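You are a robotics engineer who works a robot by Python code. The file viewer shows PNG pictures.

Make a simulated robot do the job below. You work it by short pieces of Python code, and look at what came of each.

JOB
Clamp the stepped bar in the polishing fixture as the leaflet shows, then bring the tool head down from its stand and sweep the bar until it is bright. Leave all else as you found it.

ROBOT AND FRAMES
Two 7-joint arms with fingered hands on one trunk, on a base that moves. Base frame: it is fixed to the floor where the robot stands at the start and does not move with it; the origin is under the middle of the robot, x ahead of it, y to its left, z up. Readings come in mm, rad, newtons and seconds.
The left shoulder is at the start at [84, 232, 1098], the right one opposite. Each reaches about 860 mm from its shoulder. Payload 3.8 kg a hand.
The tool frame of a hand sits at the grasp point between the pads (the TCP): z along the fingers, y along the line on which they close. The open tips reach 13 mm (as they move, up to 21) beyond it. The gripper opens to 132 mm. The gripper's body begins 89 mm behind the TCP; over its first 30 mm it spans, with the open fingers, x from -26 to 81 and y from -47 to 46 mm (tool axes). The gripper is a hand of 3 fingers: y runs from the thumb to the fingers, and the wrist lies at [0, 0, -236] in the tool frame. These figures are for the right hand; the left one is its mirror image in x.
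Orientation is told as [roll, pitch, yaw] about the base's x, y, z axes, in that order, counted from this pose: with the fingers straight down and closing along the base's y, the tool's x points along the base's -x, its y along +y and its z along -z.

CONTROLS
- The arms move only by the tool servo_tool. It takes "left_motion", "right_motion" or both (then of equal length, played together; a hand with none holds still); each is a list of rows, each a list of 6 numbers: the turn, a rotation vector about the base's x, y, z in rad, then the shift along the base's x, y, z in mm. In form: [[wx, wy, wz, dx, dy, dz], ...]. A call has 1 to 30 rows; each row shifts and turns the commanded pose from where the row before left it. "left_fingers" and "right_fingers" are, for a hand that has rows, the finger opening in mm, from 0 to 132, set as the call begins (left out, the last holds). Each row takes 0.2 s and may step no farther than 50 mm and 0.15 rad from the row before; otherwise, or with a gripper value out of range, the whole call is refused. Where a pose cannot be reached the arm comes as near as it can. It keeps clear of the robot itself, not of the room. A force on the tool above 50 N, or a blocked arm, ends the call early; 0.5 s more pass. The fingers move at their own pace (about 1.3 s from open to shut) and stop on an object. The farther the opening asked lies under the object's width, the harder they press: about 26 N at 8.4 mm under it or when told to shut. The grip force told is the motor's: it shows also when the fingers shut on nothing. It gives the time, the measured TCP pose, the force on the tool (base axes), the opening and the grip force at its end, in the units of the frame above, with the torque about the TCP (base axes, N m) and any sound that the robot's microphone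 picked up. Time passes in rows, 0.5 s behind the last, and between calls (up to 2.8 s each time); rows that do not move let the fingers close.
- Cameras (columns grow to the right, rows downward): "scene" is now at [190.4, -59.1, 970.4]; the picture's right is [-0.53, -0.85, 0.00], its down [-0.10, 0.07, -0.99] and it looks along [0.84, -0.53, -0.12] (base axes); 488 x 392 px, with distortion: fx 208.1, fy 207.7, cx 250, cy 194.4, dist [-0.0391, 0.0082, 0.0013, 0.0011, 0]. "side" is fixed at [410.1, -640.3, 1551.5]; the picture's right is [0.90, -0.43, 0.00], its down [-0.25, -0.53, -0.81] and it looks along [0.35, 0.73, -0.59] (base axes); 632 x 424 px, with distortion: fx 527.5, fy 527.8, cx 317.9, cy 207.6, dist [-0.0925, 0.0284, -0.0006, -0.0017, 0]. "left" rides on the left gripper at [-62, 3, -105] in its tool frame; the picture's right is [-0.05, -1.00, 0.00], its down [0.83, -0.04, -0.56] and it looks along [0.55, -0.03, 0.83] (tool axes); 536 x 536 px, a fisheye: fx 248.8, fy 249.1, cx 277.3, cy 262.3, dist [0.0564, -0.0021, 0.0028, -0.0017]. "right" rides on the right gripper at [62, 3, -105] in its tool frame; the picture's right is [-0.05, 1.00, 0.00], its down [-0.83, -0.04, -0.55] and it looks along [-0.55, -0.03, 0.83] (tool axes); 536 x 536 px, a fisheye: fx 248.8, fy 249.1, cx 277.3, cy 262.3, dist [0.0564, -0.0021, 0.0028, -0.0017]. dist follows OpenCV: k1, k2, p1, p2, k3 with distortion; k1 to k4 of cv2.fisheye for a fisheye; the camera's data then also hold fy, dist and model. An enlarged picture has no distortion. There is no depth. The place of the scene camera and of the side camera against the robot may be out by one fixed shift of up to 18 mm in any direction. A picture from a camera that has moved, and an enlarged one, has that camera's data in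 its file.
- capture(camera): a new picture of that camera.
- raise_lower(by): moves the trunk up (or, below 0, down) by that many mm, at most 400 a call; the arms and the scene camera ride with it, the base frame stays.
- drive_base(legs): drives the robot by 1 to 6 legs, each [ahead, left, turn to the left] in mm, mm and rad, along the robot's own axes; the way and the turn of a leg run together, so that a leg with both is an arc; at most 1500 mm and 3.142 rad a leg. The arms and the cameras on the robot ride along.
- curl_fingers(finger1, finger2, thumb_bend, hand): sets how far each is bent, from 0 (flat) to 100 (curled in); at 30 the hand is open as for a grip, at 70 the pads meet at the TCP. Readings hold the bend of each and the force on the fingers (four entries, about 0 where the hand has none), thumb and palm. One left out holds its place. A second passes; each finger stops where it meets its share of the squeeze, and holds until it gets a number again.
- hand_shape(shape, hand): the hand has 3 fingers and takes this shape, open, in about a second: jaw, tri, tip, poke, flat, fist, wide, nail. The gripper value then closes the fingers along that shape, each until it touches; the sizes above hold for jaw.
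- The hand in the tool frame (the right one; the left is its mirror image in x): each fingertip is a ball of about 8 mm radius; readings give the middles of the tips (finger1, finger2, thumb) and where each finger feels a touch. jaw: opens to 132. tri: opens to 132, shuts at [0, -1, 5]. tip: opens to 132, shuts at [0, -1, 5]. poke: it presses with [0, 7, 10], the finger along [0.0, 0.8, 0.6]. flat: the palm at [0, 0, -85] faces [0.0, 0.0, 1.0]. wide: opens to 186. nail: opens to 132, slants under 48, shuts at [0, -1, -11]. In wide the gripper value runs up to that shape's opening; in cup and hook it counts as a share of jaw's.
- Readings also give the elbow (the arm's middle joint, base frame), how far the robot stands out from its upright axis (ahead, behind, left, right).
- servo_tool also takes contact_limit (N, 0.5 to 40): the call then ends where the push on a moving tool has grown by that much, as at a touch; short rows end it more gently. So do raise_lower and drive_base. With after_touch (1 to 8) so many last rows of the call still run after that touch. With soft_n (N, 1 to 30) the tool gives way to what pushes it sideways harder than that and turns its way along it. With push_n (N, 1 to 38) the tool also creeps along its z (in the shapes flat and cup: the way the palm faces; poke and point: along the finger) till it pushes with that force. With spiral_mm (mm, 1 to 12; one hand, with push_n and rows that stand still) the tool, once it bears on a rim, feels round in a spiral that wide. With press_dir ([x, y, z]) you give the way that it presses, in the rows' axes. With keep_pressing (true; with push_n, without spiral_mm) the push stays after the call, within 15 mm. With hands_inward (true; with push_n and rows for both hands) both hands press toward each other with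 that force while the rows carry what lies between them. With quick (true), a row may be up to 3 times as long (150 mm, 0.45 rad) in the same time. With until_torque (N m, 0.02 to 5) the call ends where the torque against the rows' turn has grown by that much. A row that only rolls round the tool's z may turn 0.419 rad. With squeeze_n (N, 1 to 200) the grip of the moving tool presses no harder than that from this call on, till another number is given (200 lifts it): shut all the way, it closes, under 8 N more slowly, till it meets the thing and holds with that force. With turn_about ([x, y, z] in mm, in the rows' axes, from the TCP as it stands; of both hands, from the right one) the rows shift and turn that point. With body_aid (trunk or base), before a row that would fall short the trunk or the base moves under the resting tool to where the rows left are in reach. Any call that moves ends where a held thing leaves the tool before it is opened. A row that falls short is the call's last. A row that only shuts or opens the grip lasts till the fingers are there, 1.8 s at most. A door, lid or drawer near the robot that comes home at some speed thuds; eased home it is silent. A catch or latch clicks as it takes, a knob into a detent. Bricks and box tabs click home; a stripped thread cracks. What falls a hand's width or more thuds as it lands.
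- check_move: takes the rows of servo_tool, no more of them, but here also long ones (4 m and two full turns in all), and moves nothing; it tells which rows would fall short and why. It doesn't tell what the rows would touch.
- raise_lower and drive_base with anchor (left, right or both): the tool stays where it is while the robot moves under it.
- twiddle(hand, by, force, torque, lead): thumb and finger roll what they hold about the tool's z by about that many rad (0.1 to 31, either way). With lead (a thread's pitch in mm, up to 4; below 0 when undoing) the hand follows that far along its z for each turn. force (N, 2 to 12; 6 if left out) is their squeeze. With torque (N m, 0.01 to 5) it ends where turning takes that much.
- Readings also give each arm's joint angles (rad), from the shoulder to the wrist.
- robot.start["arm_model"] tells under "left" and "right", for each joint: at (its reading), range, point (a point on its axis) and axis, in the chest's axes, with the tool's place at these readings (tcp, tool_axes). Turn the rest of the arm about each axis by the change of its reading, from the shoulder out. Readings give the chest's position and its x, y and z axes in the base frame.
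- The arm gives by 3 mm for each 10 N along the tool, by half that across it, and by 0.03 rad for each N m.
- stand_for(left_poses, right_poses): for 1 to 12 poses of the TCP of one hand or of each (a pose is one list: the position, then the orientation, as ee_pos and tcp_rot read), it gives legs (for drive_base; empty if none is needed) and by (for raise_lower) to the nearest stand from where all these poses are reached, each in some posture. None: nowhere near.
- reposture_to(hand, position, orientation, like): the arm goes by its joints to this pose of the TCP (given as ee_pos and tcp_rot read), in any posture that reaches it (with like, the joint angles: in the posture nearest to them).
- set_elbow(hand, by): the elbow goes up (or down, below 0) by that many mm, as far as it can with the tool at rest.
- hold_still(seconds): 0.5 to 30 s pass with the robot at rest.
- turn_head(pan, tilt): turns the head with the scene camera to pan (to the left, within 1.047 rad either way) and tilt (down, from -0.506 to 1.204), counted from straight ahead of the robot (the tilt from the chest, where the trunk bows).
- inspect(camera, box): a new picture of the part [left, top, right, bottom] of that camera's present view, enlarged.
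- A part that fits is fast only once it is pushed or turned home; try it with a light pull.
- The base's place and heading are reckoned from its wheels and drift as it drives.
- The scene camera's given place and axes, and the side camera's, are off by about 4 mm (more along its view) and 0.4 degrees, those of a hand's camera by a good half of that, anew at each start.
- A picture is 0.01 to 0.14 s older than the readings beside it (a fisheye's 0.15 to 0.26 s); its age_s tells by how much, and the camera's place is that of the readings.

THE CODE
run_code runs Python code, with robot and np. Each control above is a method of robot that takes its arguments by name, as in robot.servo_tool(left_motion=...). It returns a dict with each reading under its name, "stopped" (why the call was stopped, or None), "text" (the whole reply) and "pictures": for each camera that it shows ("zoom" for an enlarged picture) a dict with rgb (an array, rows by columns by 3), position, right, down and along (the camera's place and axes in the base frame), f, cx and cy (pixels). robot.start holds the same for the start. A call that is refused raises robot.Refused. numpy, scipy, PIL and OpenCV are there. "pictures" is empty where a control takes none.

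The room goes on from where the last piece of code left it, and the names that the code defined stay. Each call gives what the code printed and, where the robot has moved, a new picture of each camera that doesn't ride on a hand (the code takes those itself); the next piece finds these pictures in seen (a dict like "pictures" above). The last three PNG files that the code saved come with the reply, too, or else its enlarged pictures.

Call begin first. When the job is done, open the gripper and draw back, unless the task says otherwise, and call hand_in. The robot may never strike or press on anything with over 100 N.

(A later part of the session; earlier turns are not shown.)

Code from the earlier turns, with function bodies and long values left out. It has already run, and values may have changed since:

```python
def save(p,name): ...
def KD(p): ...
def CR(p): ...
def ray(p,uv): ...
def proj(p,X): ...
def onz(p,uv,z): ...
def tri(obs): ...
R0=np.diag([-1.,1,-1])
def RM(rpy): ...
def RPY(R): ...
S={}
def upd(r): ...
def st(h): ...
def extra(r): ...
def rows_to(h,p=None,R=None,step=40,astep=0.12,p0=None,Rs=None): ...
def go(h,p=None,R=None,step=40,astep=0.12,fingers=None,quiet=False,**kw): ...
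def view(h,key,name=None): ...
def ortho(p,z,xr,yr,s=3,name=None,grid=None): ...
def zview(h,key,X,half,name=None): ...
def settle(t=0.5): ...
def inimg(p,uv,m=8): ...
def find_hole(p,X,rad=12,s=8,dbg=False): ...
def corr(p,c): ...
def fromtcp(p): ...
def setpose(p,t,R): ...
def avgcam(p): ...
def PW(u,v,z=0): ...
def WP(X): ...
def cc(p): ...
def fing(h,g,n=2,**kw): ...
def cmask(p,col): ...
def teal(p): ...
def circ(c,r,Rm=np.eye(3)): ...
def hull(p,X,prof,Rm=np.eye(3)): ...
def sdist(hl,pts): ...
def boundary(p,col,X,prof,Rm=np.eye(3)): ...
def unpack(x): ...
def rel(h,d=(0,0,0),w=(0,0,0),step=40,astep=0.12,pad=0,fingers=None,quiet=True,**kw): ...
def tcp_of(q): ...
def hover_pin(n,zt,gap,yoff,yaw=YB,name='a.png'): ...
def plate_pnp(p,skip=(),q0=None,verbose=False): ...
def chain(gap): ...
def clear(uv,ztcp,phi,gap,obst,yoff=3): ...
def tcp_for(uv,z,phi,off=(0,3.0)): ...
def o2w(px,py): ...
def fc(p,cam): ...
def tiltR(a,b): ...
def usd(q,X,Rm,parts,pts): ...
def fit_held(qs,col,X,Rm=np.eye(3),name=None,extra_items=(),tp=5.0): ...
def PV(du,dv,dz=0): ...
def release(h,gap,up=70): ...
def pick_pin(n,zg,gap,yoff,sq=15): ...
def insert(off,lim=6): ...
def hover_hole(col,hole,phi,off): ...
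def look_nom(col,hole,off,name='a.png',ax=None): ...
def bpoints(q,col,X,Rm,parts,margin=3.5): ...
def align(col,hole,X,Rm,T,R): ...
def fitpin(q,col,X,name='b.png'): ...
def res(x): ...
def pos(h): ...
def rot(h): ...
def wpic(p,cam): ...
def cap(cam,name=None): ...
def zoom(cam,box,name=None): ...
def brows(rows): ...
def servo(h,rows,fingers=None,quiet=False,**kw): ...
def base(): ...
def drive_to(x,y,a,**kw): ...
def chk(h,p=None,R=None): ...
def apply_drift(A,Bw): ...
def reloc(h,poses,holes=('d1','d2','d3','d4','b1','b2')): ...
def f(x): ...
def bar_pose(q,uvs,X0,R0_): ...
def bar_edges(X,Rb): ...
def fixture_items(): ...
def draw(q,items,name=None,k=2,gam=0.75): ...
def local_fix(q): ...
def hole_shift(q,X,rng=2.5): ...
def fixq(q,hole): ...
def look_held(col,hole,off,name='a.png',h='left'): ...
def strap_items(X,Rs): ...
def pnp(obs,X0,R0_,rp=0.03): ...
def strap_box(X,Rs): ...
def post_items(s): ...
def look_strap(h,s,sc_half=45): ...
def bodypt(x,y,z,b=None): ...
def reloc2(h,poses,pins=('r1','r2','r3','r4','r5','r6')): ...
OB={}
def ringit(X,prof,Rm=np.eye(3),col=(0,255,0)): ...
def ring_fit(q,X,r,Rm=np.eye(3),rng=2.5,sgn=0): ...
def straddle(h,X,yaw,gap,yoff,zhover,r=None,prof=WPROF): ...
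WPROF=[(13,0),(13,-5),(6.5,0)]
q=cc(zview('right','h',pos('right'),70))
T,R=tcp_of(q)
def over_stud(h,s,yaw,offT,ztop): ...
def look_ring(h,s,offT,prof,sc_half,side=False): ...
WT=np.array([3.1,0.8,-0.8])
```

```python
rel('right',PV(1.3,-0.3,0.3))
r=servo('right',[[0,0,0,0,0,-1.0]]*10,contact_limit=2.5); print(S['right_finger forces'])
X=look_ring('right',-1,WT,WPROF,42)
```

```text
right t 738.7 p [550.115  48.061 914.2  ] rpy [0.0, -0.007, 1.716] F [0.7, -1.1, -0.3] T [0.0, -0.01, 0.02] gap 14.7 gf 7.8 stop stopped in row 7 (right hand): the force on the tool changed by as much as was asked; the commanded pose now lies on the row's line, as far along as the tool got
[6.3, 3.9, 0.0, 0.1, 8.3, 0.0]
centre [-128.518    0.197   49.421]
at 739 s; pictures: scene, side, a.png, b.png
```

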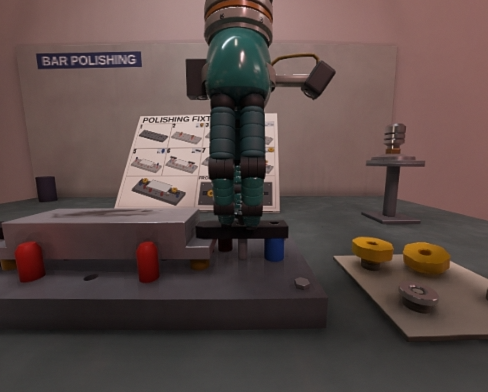

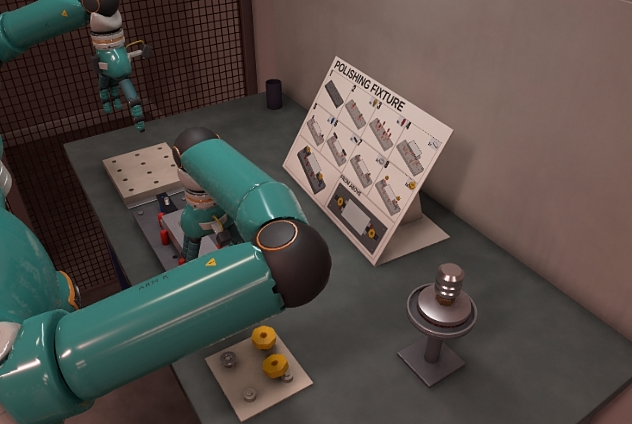

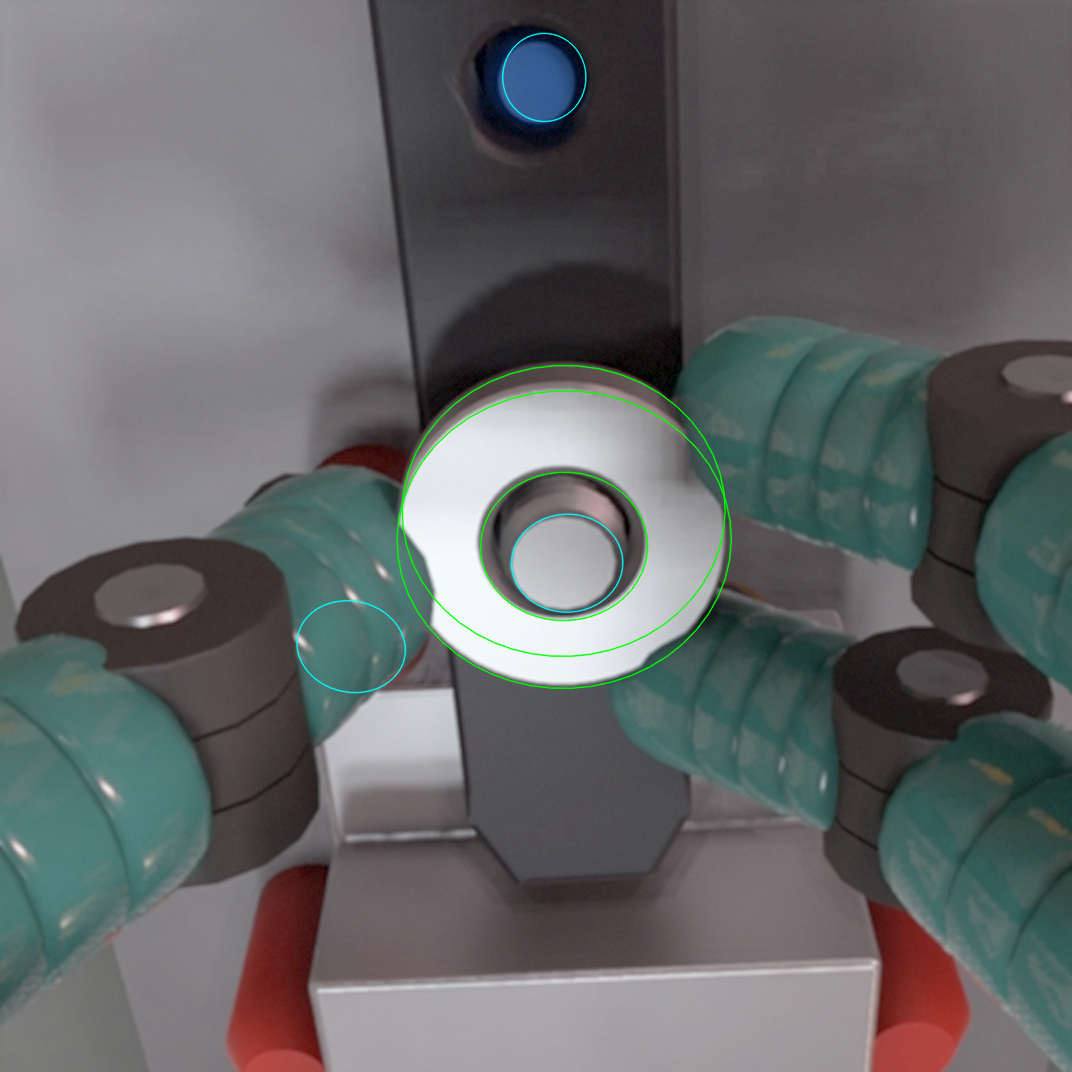

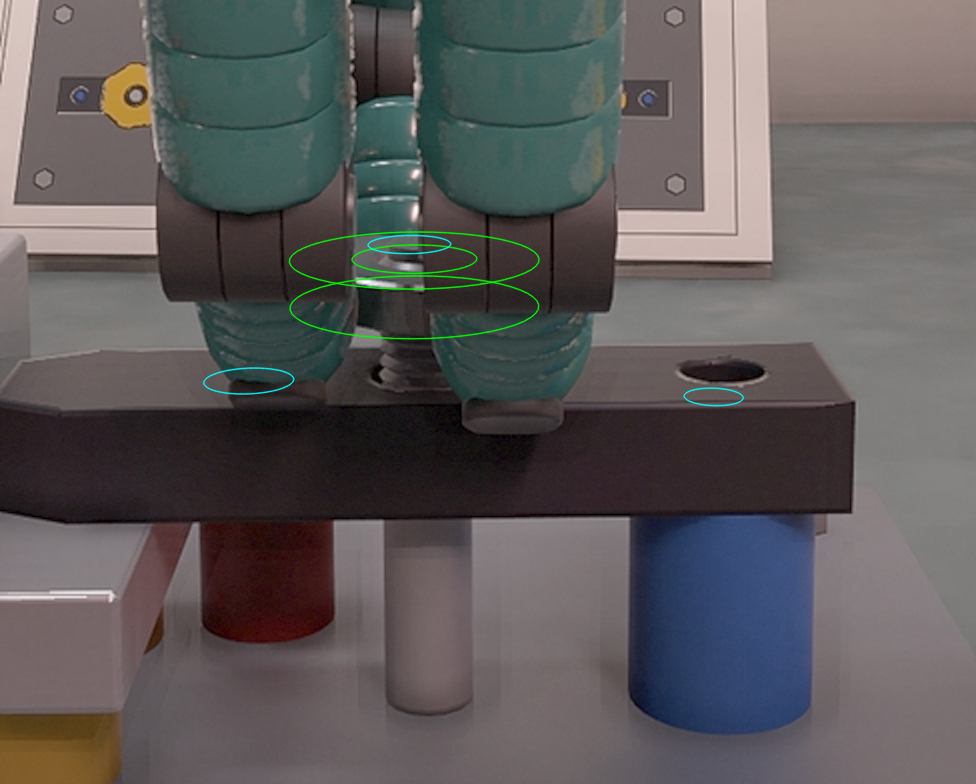

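```python
rel('right',[0,0,0.5]); release('right',32,70)
zview('scene',None,PW(-128,0,35),45,'a.png')
go('right',[560,-250,1020],[0,0,0.5],quiet=True); go('right',[450,-480,990],[0,0,0.13],quiet=True)
```

```text
at 748 s; pictures: scene, side, a.png
```

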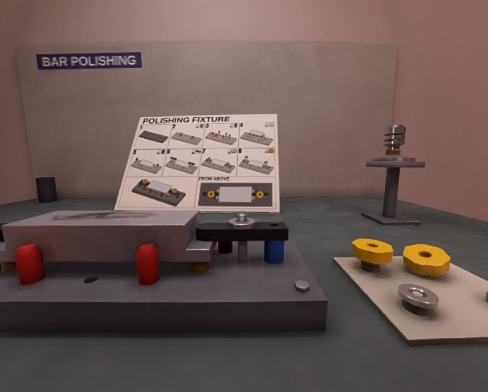

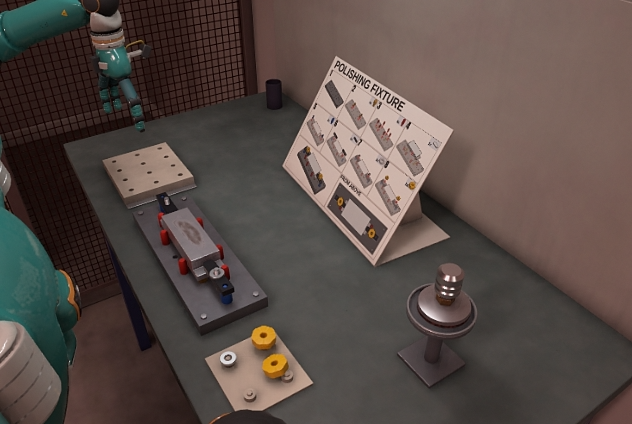

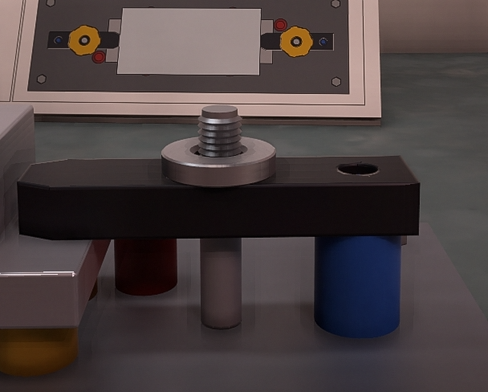

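```python
upd(robot.turn_head(pan=-0.55,tilt=0.3))
go('left',[540,100,1020],[0,0,0.128],quiet=True)
Y=straddle('left',np.r_[OB['W1'][:2],859.7],0.128,36,1.3,879,r=6.5)
r=servo('left',[[0,0,0,0,0,-2]]*13,contact_limit=3); settle()
q=cc(zview('left','h',Y,80)); T,R=tcp_of(q); print(T,R.T@(Y-T)); draw(q,ringit(T+R@[0,1.3,-0.5],WPROF),'b.png');
```

```text
every row is in reach
tcp [ 520.977 -104.39   880.292] obj [ 518.277 -102.214  859.7  ] [ 0.75 -0.5   0.  ] 25.0
left t 758.9 p [ 518.391 -103.714  860.   ] rpy [-0.006, -0.002, 0.146] F [0.1, -0.3, 0.6] T [0.06, -0.01, 0.01] gap 36.3 gf 0.1 stop stopped in row 12 (left hand): the force on the tool changed by as much as was asked; the commanded pose now lies on the row's line, as far along as the tool got
[ 517.654 -102.761  860.116] [-0.688  0.465  0.414]
at 759 s; pictures: scene, side, a.png, b.png
```

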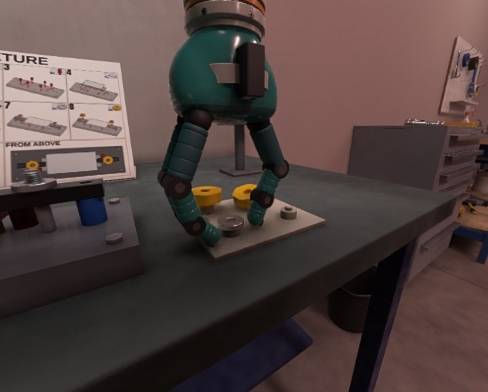

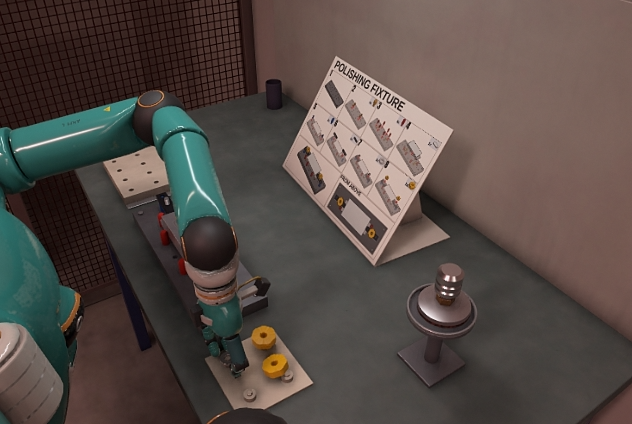

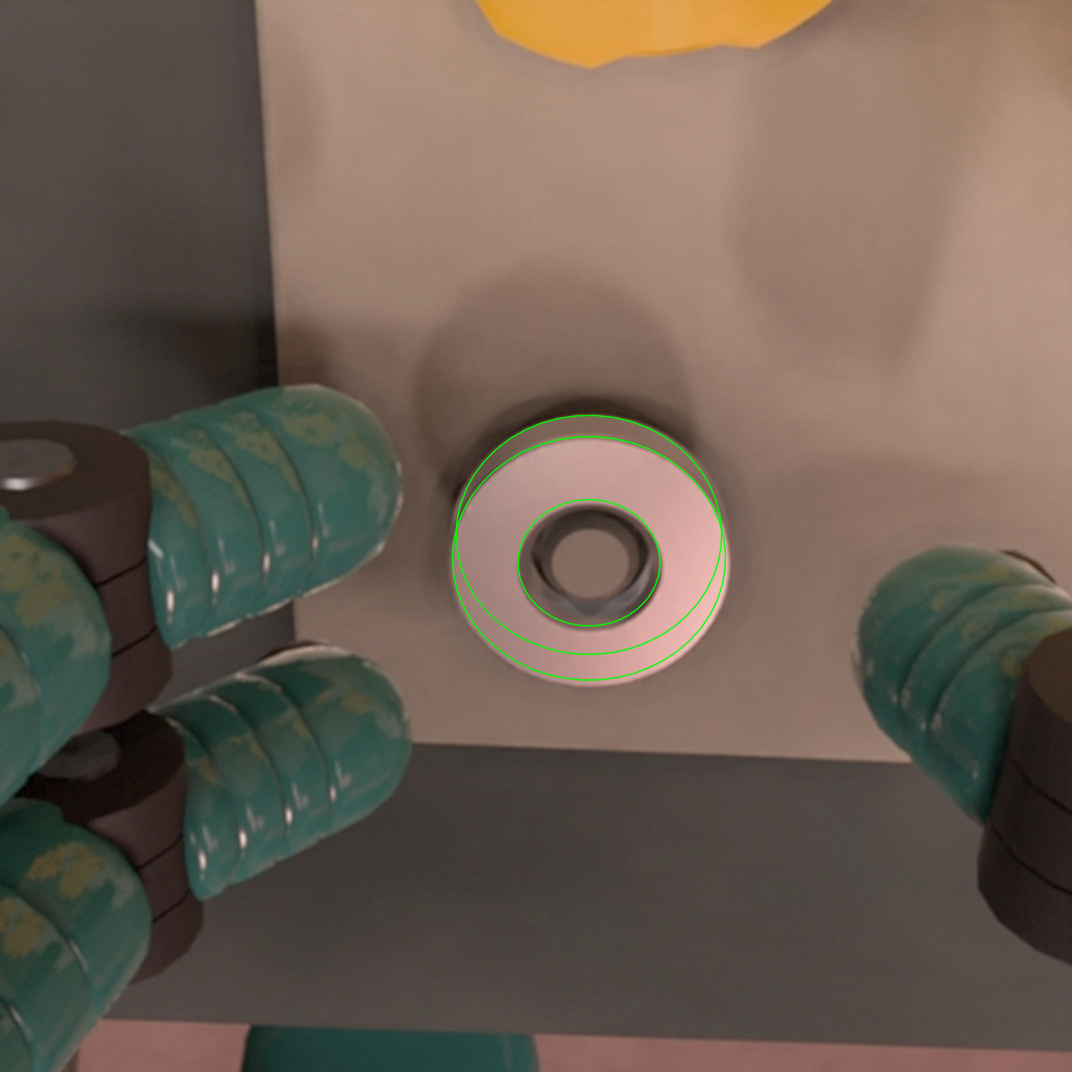

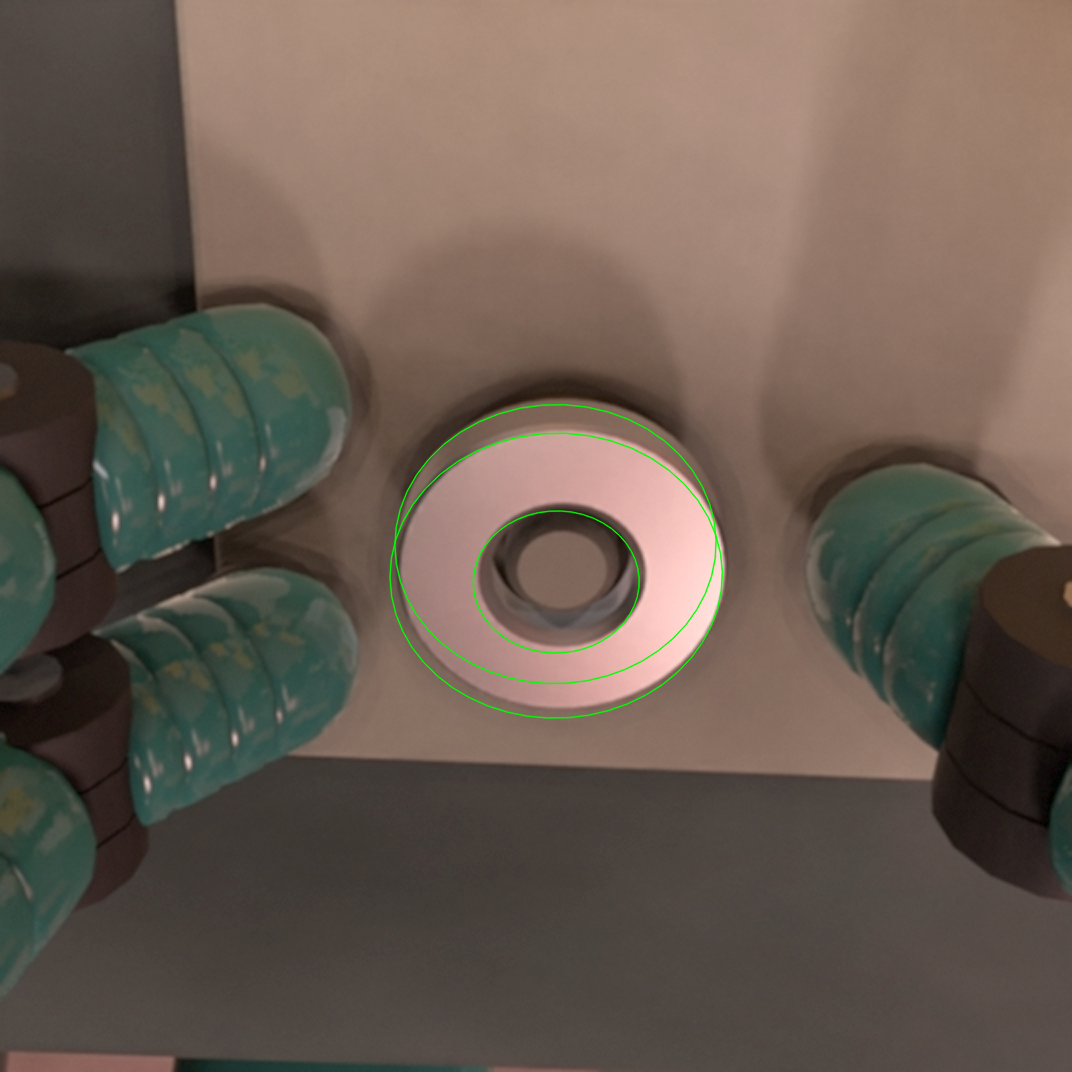

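```python
def circum(h):
    P=np.array(S[h+'_fingertips']); A=2*(P[1:,:2]-P[0,:2]); b=(P[1:,:2]**2).sum(1)-(P[0,:2]**2).sum(); c=np.linalg.solve(A,b); return c,np.linalg.norm(P[0,:2]-c)
rel('left',[0.4,-0.3,2.3]); fing('left',0,1,squeeze_n=10); settle(); print(S['left_fingertips'],S['left_finger forces'],circum('left'))
servo('left',[[0,0,0,0,0,2]]*6+[[0,0,0,0,0,8]]*4+[[0]*6]*2); print(S['left_fingertips'],S['left_finger forces'],circum('left'))
zview('scene',None,pos('left')-[0,0,4],40,'d.png')
q=cc(zview('left','h',pos('left'),70)); T,R=tcp_of(q); Y,sc=ring_fit(q,T+R@[0,1.3,1.5],6.7,R@R0,rng=4); WT=R.T@(Y-T); print(WT,sc)
rel('left',[0,0,80]); upd(robot.turn_head(pan=0.8,tilt=0.1))
over_stud('left',1,1.70,WT,51+5+4)
X=look_ring('left',1,WT,WPROF,26,side=True)
```

```text
left t 761.4 p [ 518.281 -104.312  862.4  ] rpy [-0.006, -0.002, 0.146] F [0.6, 0.4, 0.0] T [0.01, 0.02, 0.02] gap 19.2 gf 9.9 stop None
[[-12.1, 16.7, 5.8], [11.8, 16.8, 4.7], [-0.2, -16.7, 4.4]] [4.7, 4.3, 0.1, 0.0, 8.0, 0.1] (array([-0.089,  2.159]), np.float64(18.859802198059967))
left t 764.4 p [ 517.5   -103.198  904.8  ] rpy [-0.006, -0.002, 0.146] F [0.0, 0.2, -0.1] T [0.01, -0.01, 0.0] gap 19.3 gf 10.4 stop None
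[[-12.1, 16.7, 5.8], [11.8, 16.8, 4.7], [-0.2, -16.7, 4.4]] [4.8, 4.3, 0.0, 0.0, 7.7, 0.0] (array([-0.089,  2.159]), np.float64(18.859802198059967))
[0.25 1.8  1.5 ] 25.0
every row is in reach
centre [126.253   0.669  59.412]
at 774 s; pictures: scene, side, a.png, b.png, c.png
```

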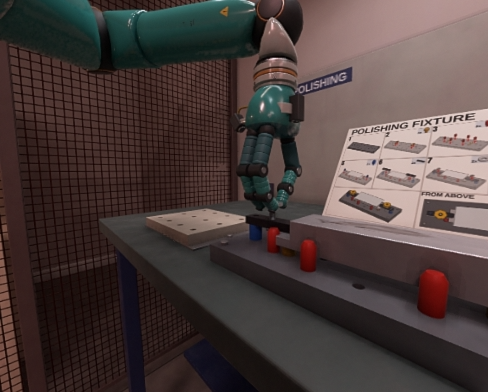

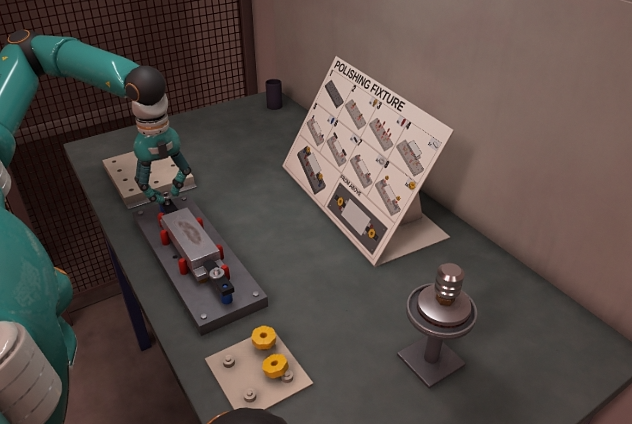

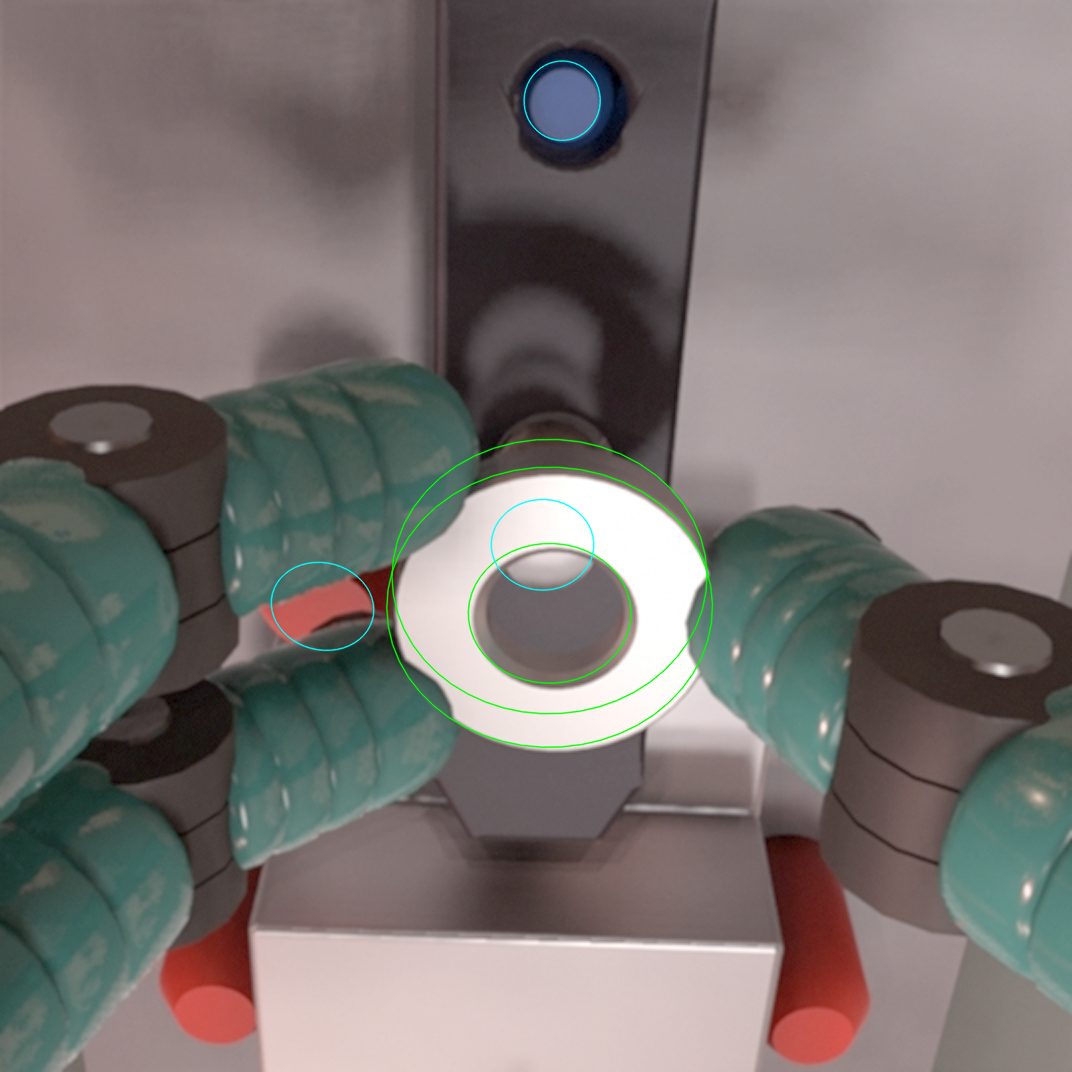

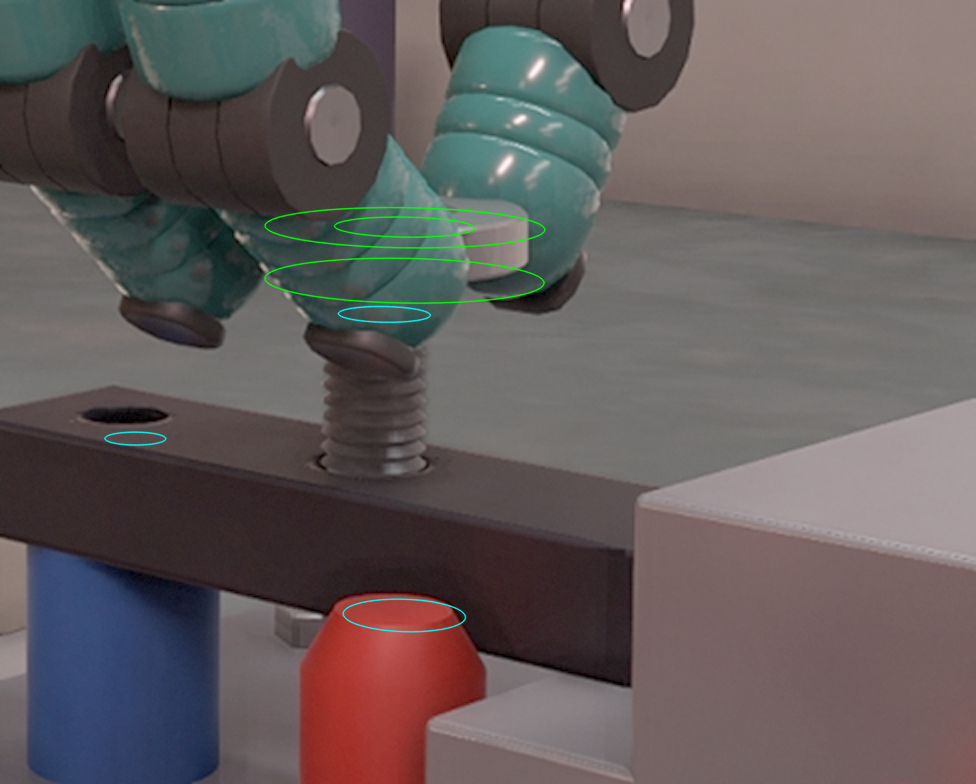

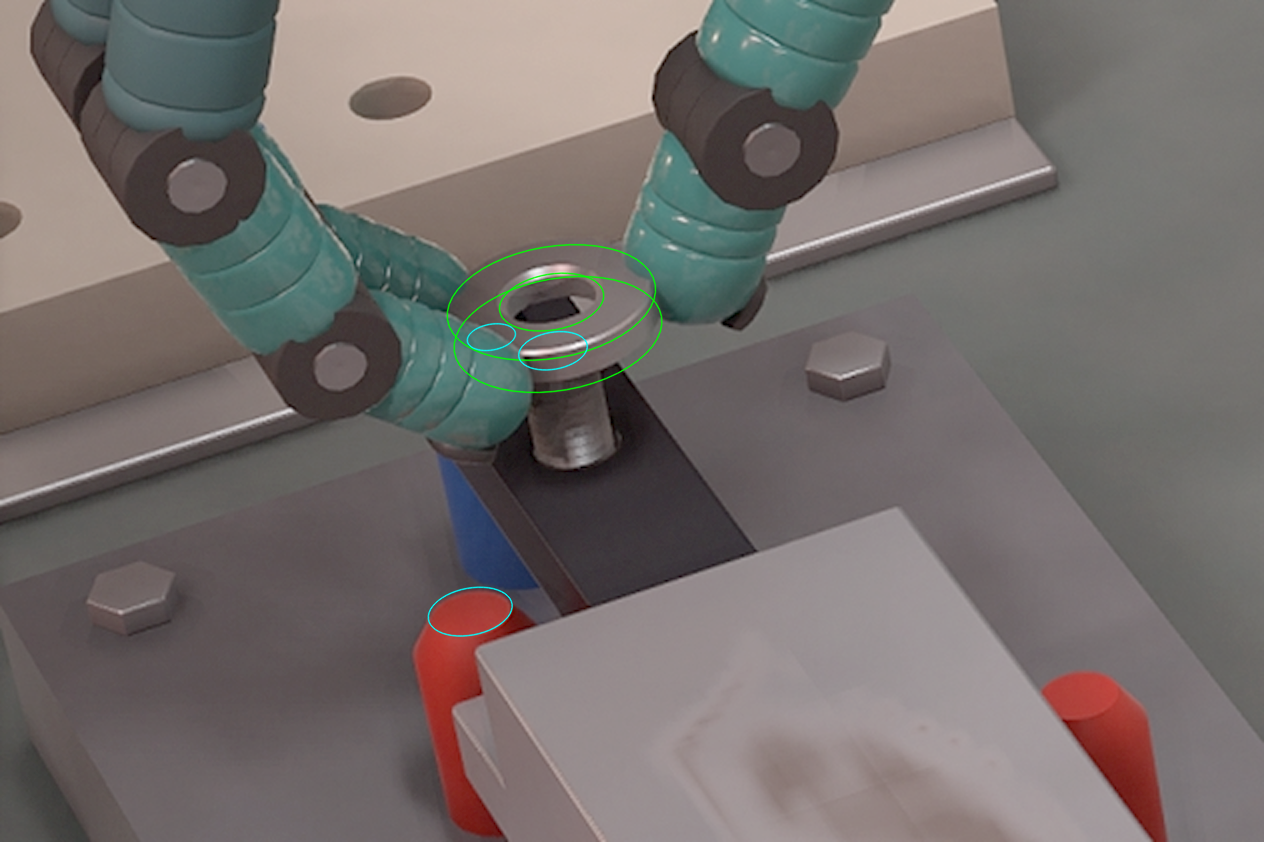

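```python
WT=np.array([0,1.6,0.5])
rel('left',PV(1.4,-0.9,-2),step=3)
r=servo('left',[[0,0,0,0,0,-1.0]]*14,contact_limit=2.5); print(S['left_finger forces'])
X=look_ring('left',1,WT,WPROF,26,side=True)
```

```text
left t 777.4 p [517.854 299.756 911.1  ] rpy [-0.001, -0.001, 1.717] F [-0.1, 0.1, 0.0] T [0.0, 0.01, -0.01] gap 19.1 gf 9.7 stop None
[4.5, 4.0, 0.0, 0.0, 7.6, 0.0]
centre [127.487  -0.937  44.618]
at 778 s; pictures: scene, side, a.png, b.png, c.png
```

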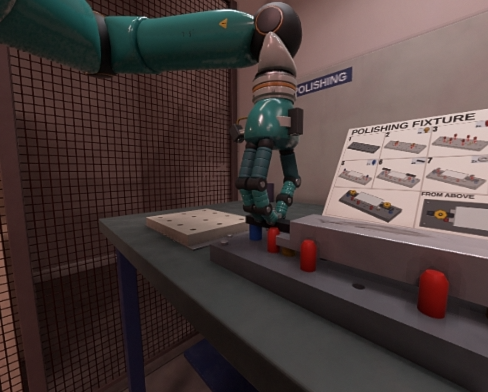

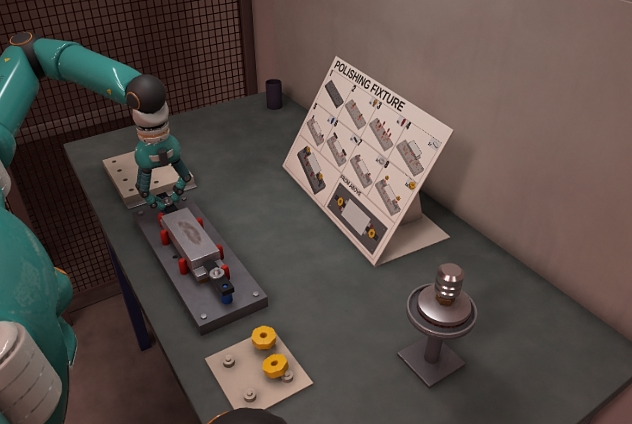

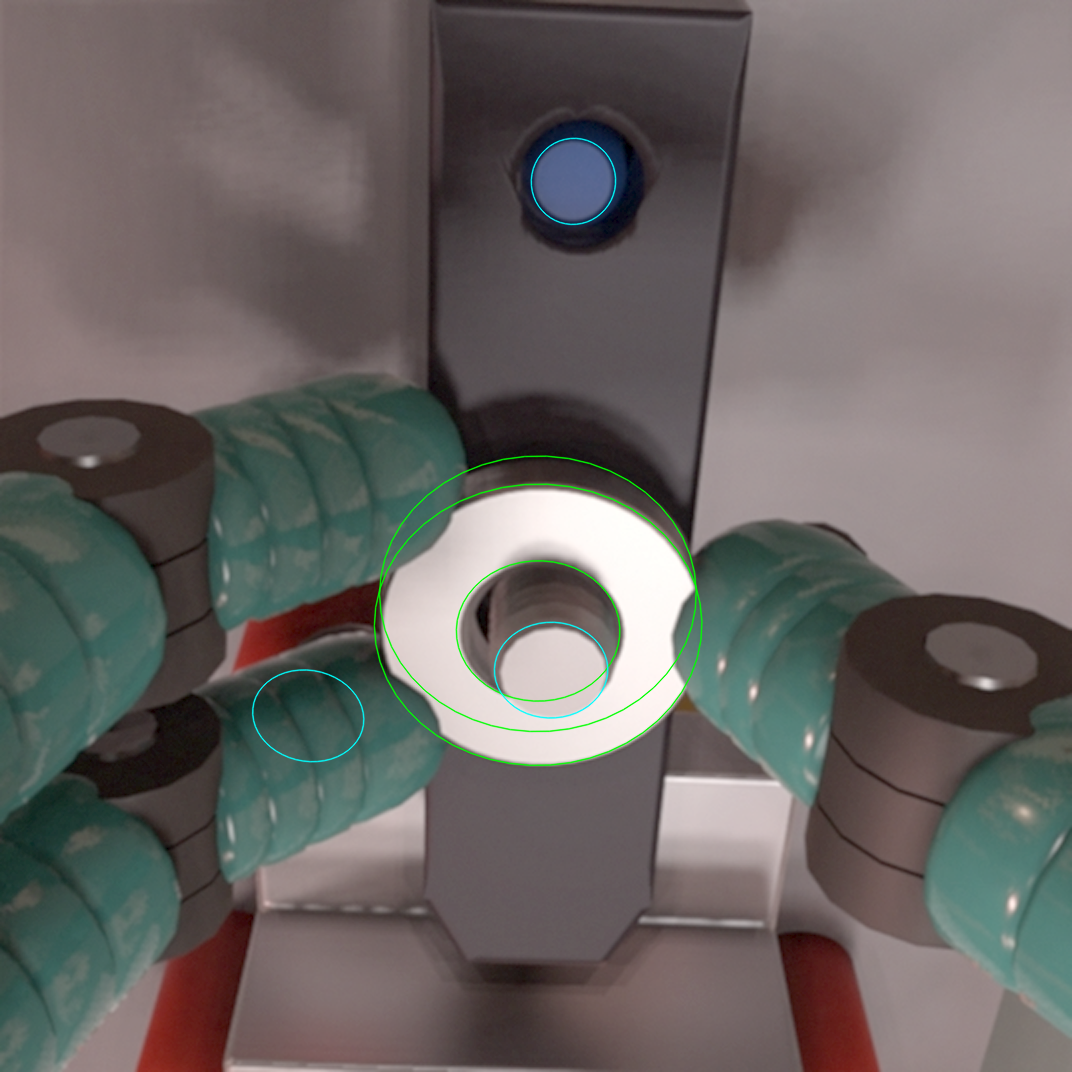

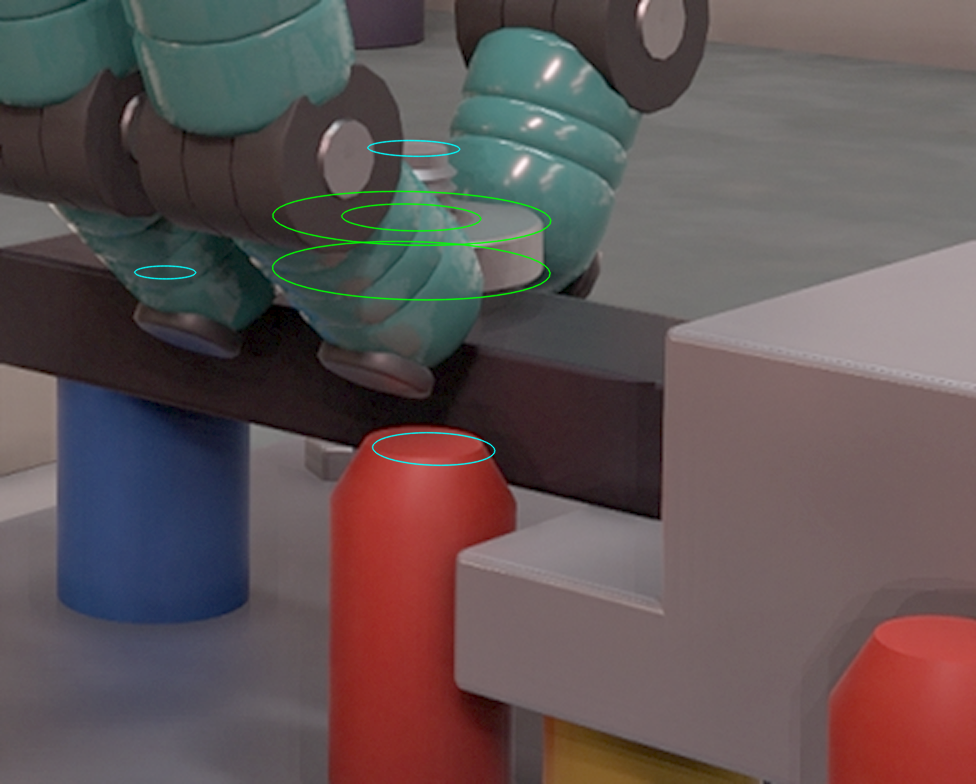

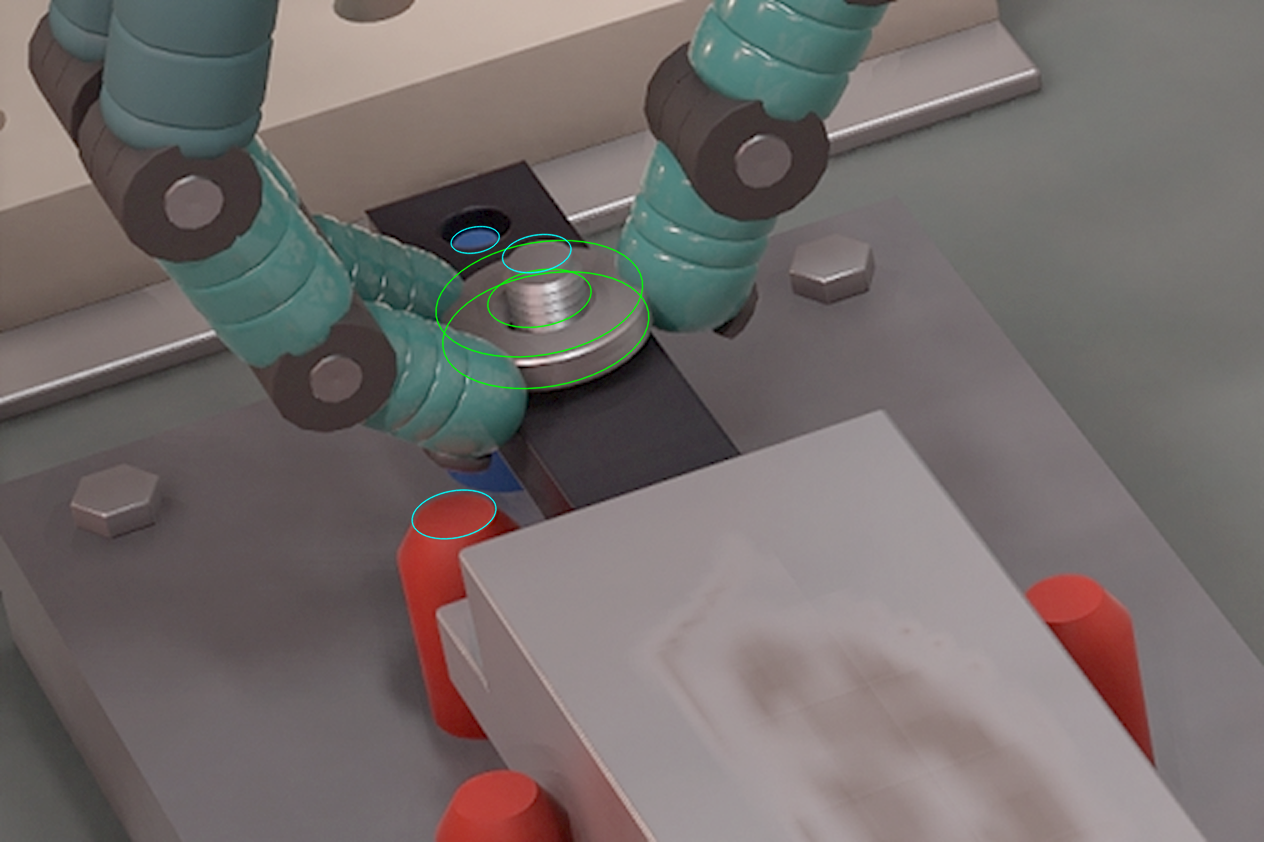

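```python
release('left',32,70)
zview('scene',None,PW(128,0,35),30,'c.png')
KPROF=[(20,0),(20,-12),(6,0),(10,-18)]
upd(robot.turn_head(pan=-0.45,tilt=0.25))
go('left',[560,50,1000],[0,0,1.7],quiet=True)
Y=straddle('left',np.r_[OB['K1'][:2],874],1.70,54,0.9,892,r=6.0,prof=KPROF); print(S['left_joint angles'])
settle(); T,R=tcp_of(cc(view('left','h')))
r=rel('left',[0,0,872.3-T[2]],step=3,contact_limit=3); settle()
q=cc(zview('left','h',Y,90)); T,R=tcp_of(q); print(T,R.T@(Y-T)); draw(q,ringit(T+R@[0,0.9,-1.7],KPROF),'b.png');
```

```text
every row is in reach
tcp [581.357 -93.99  892.857] obj [582.842 -94.322 874.   ] [ 0.5 -1.   0. ] 17.75173
[2.325, 0.349, -1.541, 1.44, -1.26, 1.375, 1.557]
[583.946 -94.153 872.376] [ 0.04   1.109 -1.628]
at 793 s; pictures: scene, side, c.png, a.png, b.png
```

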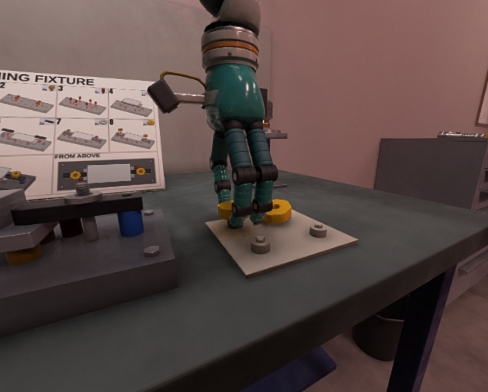

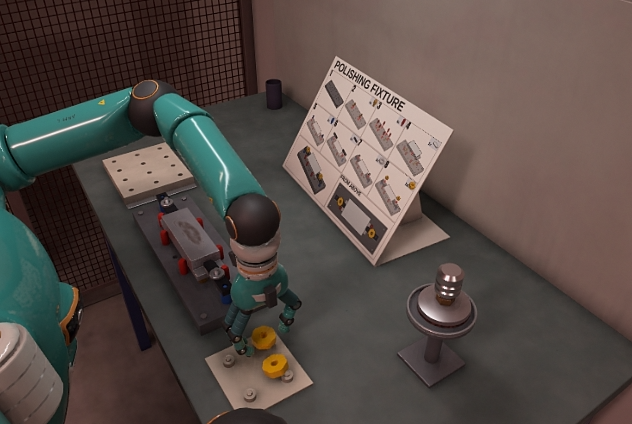

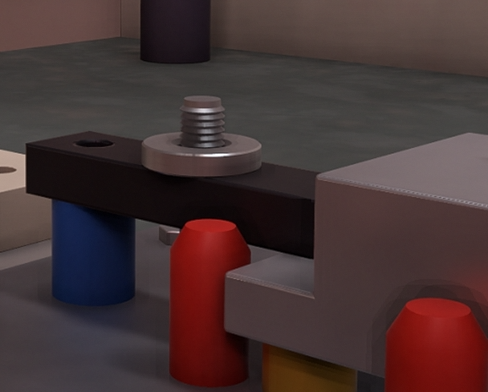

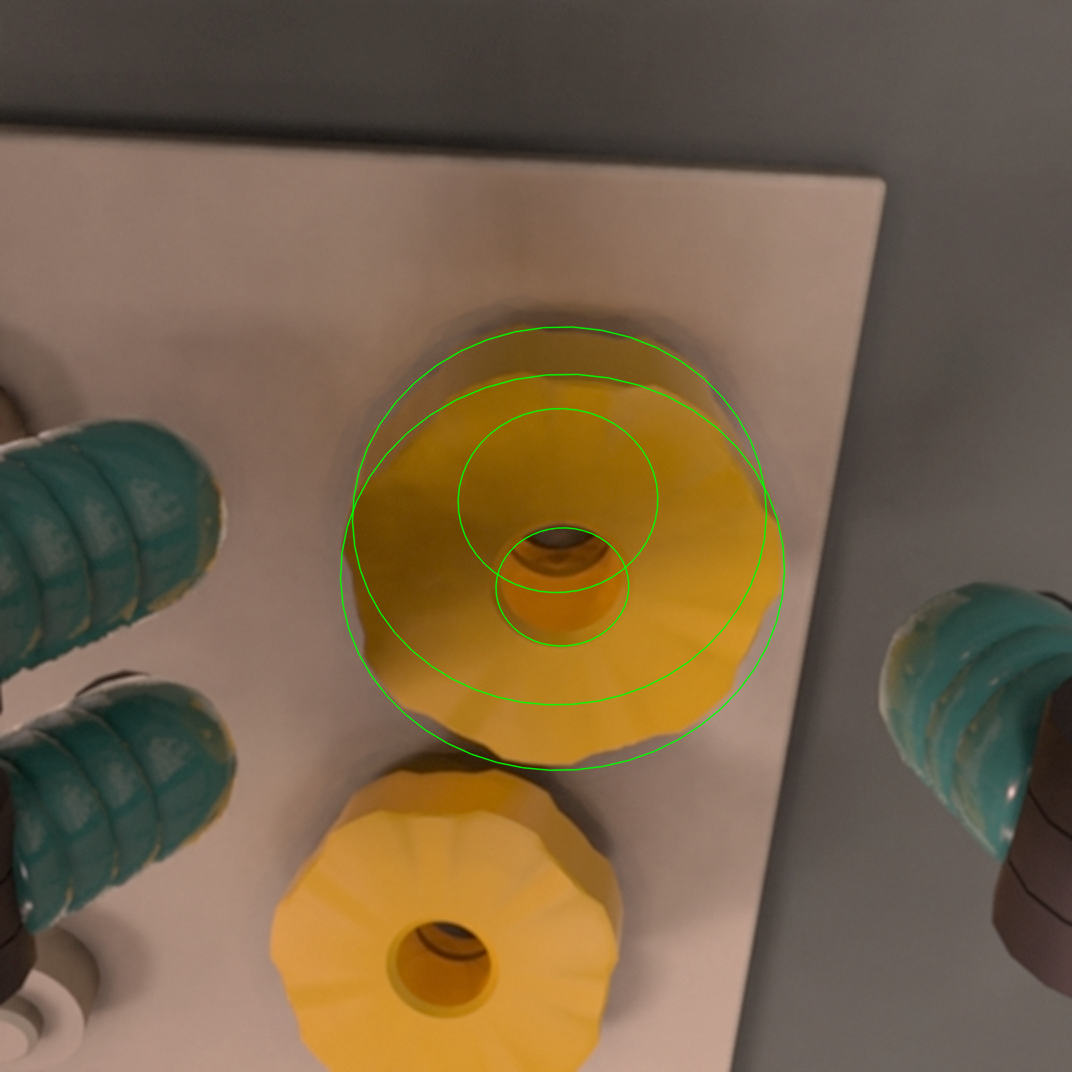

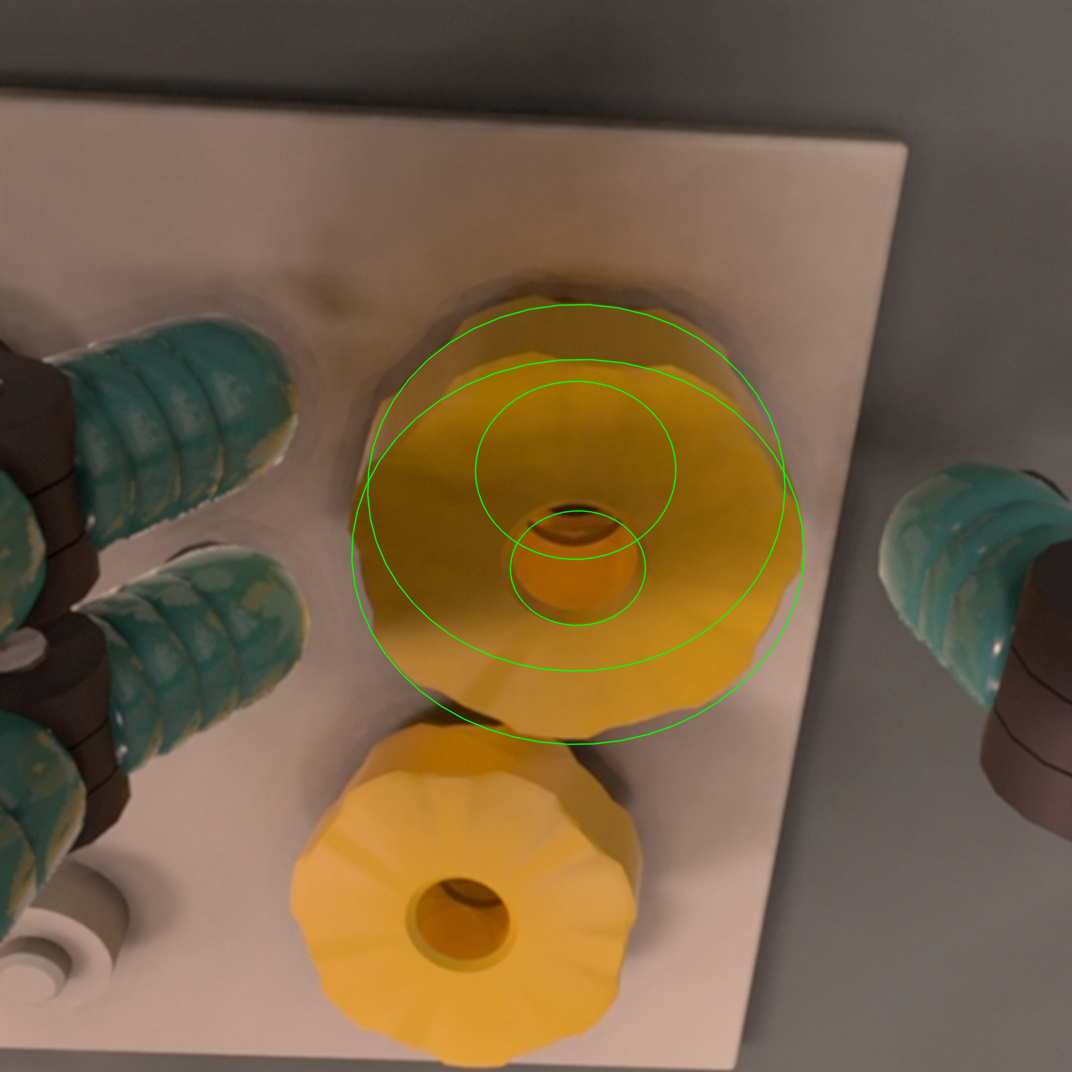

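```python
rel('left',[0,0.6,0]); fing('left',0,1,squeeze_n=18); settle(); print(S['left_fingertips'],S['left_finger forces'],circum('left'))
servo('left',[[0,0,0,0,0,2]]*6+[[0,0,0,0,0,8]]*4+[[0]*6]*2); print(S['left_fingertips'],S['left_finger forces'],circum('left'))
c,_=circum('left'); KT=np.array([c[0],c[1],-1.5])
zview('scene',None,pos('left')-[0,0,8],45,'d.png')
rel('left',[0,0,80]); upd(robot.turn_head(pan=0.8,tilt=0.1))
over_stud('left',1,1.70,KT,51+18+4)
X=look_ring('left',1,KT,KPROF,30,side=True)
```

```text
left t 794.7 p [583.882 -93.242 870.9  ] rpy [-0.005, 0.009, 1.716] F [-0.2, -0.1, -0.7] T [0.0, 0.0, 0.06] gap 32.5 gf 17.2 stop None
[[-12.0, 24.4, 4.7], [12.3, 24.1, 4.1], [0.5, -23.2, 4.4]] [7.9, 7.9, 0.0, 0.0, 16.0, 0.0] (array([-0.124,  2.077]), np.float64(25.285179937725516))
left t 797.7 p [585.282 -93.266 915.2  ] rpy [-0.005, 0.011, 1.716] F [0.1, -0.3, 0.4] T [0.01, -0.03, 0.02] gap 31.5 gf 17.4 stop None
[[-12.0, 24.4, 4.7], [12.3, 24.1, 4.1], [0.5, -23.2, 4.4]] [8.2, 8.0, 0.0, 0.1, 16.0, 0.0] (array([-0.124,  2.077]), np.float64(25.285179937725516))
every row is in reach
centre [128.026   3.047  74.333]
at 806 s; pictures: scene, side, a.png, b.png, c.png
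```

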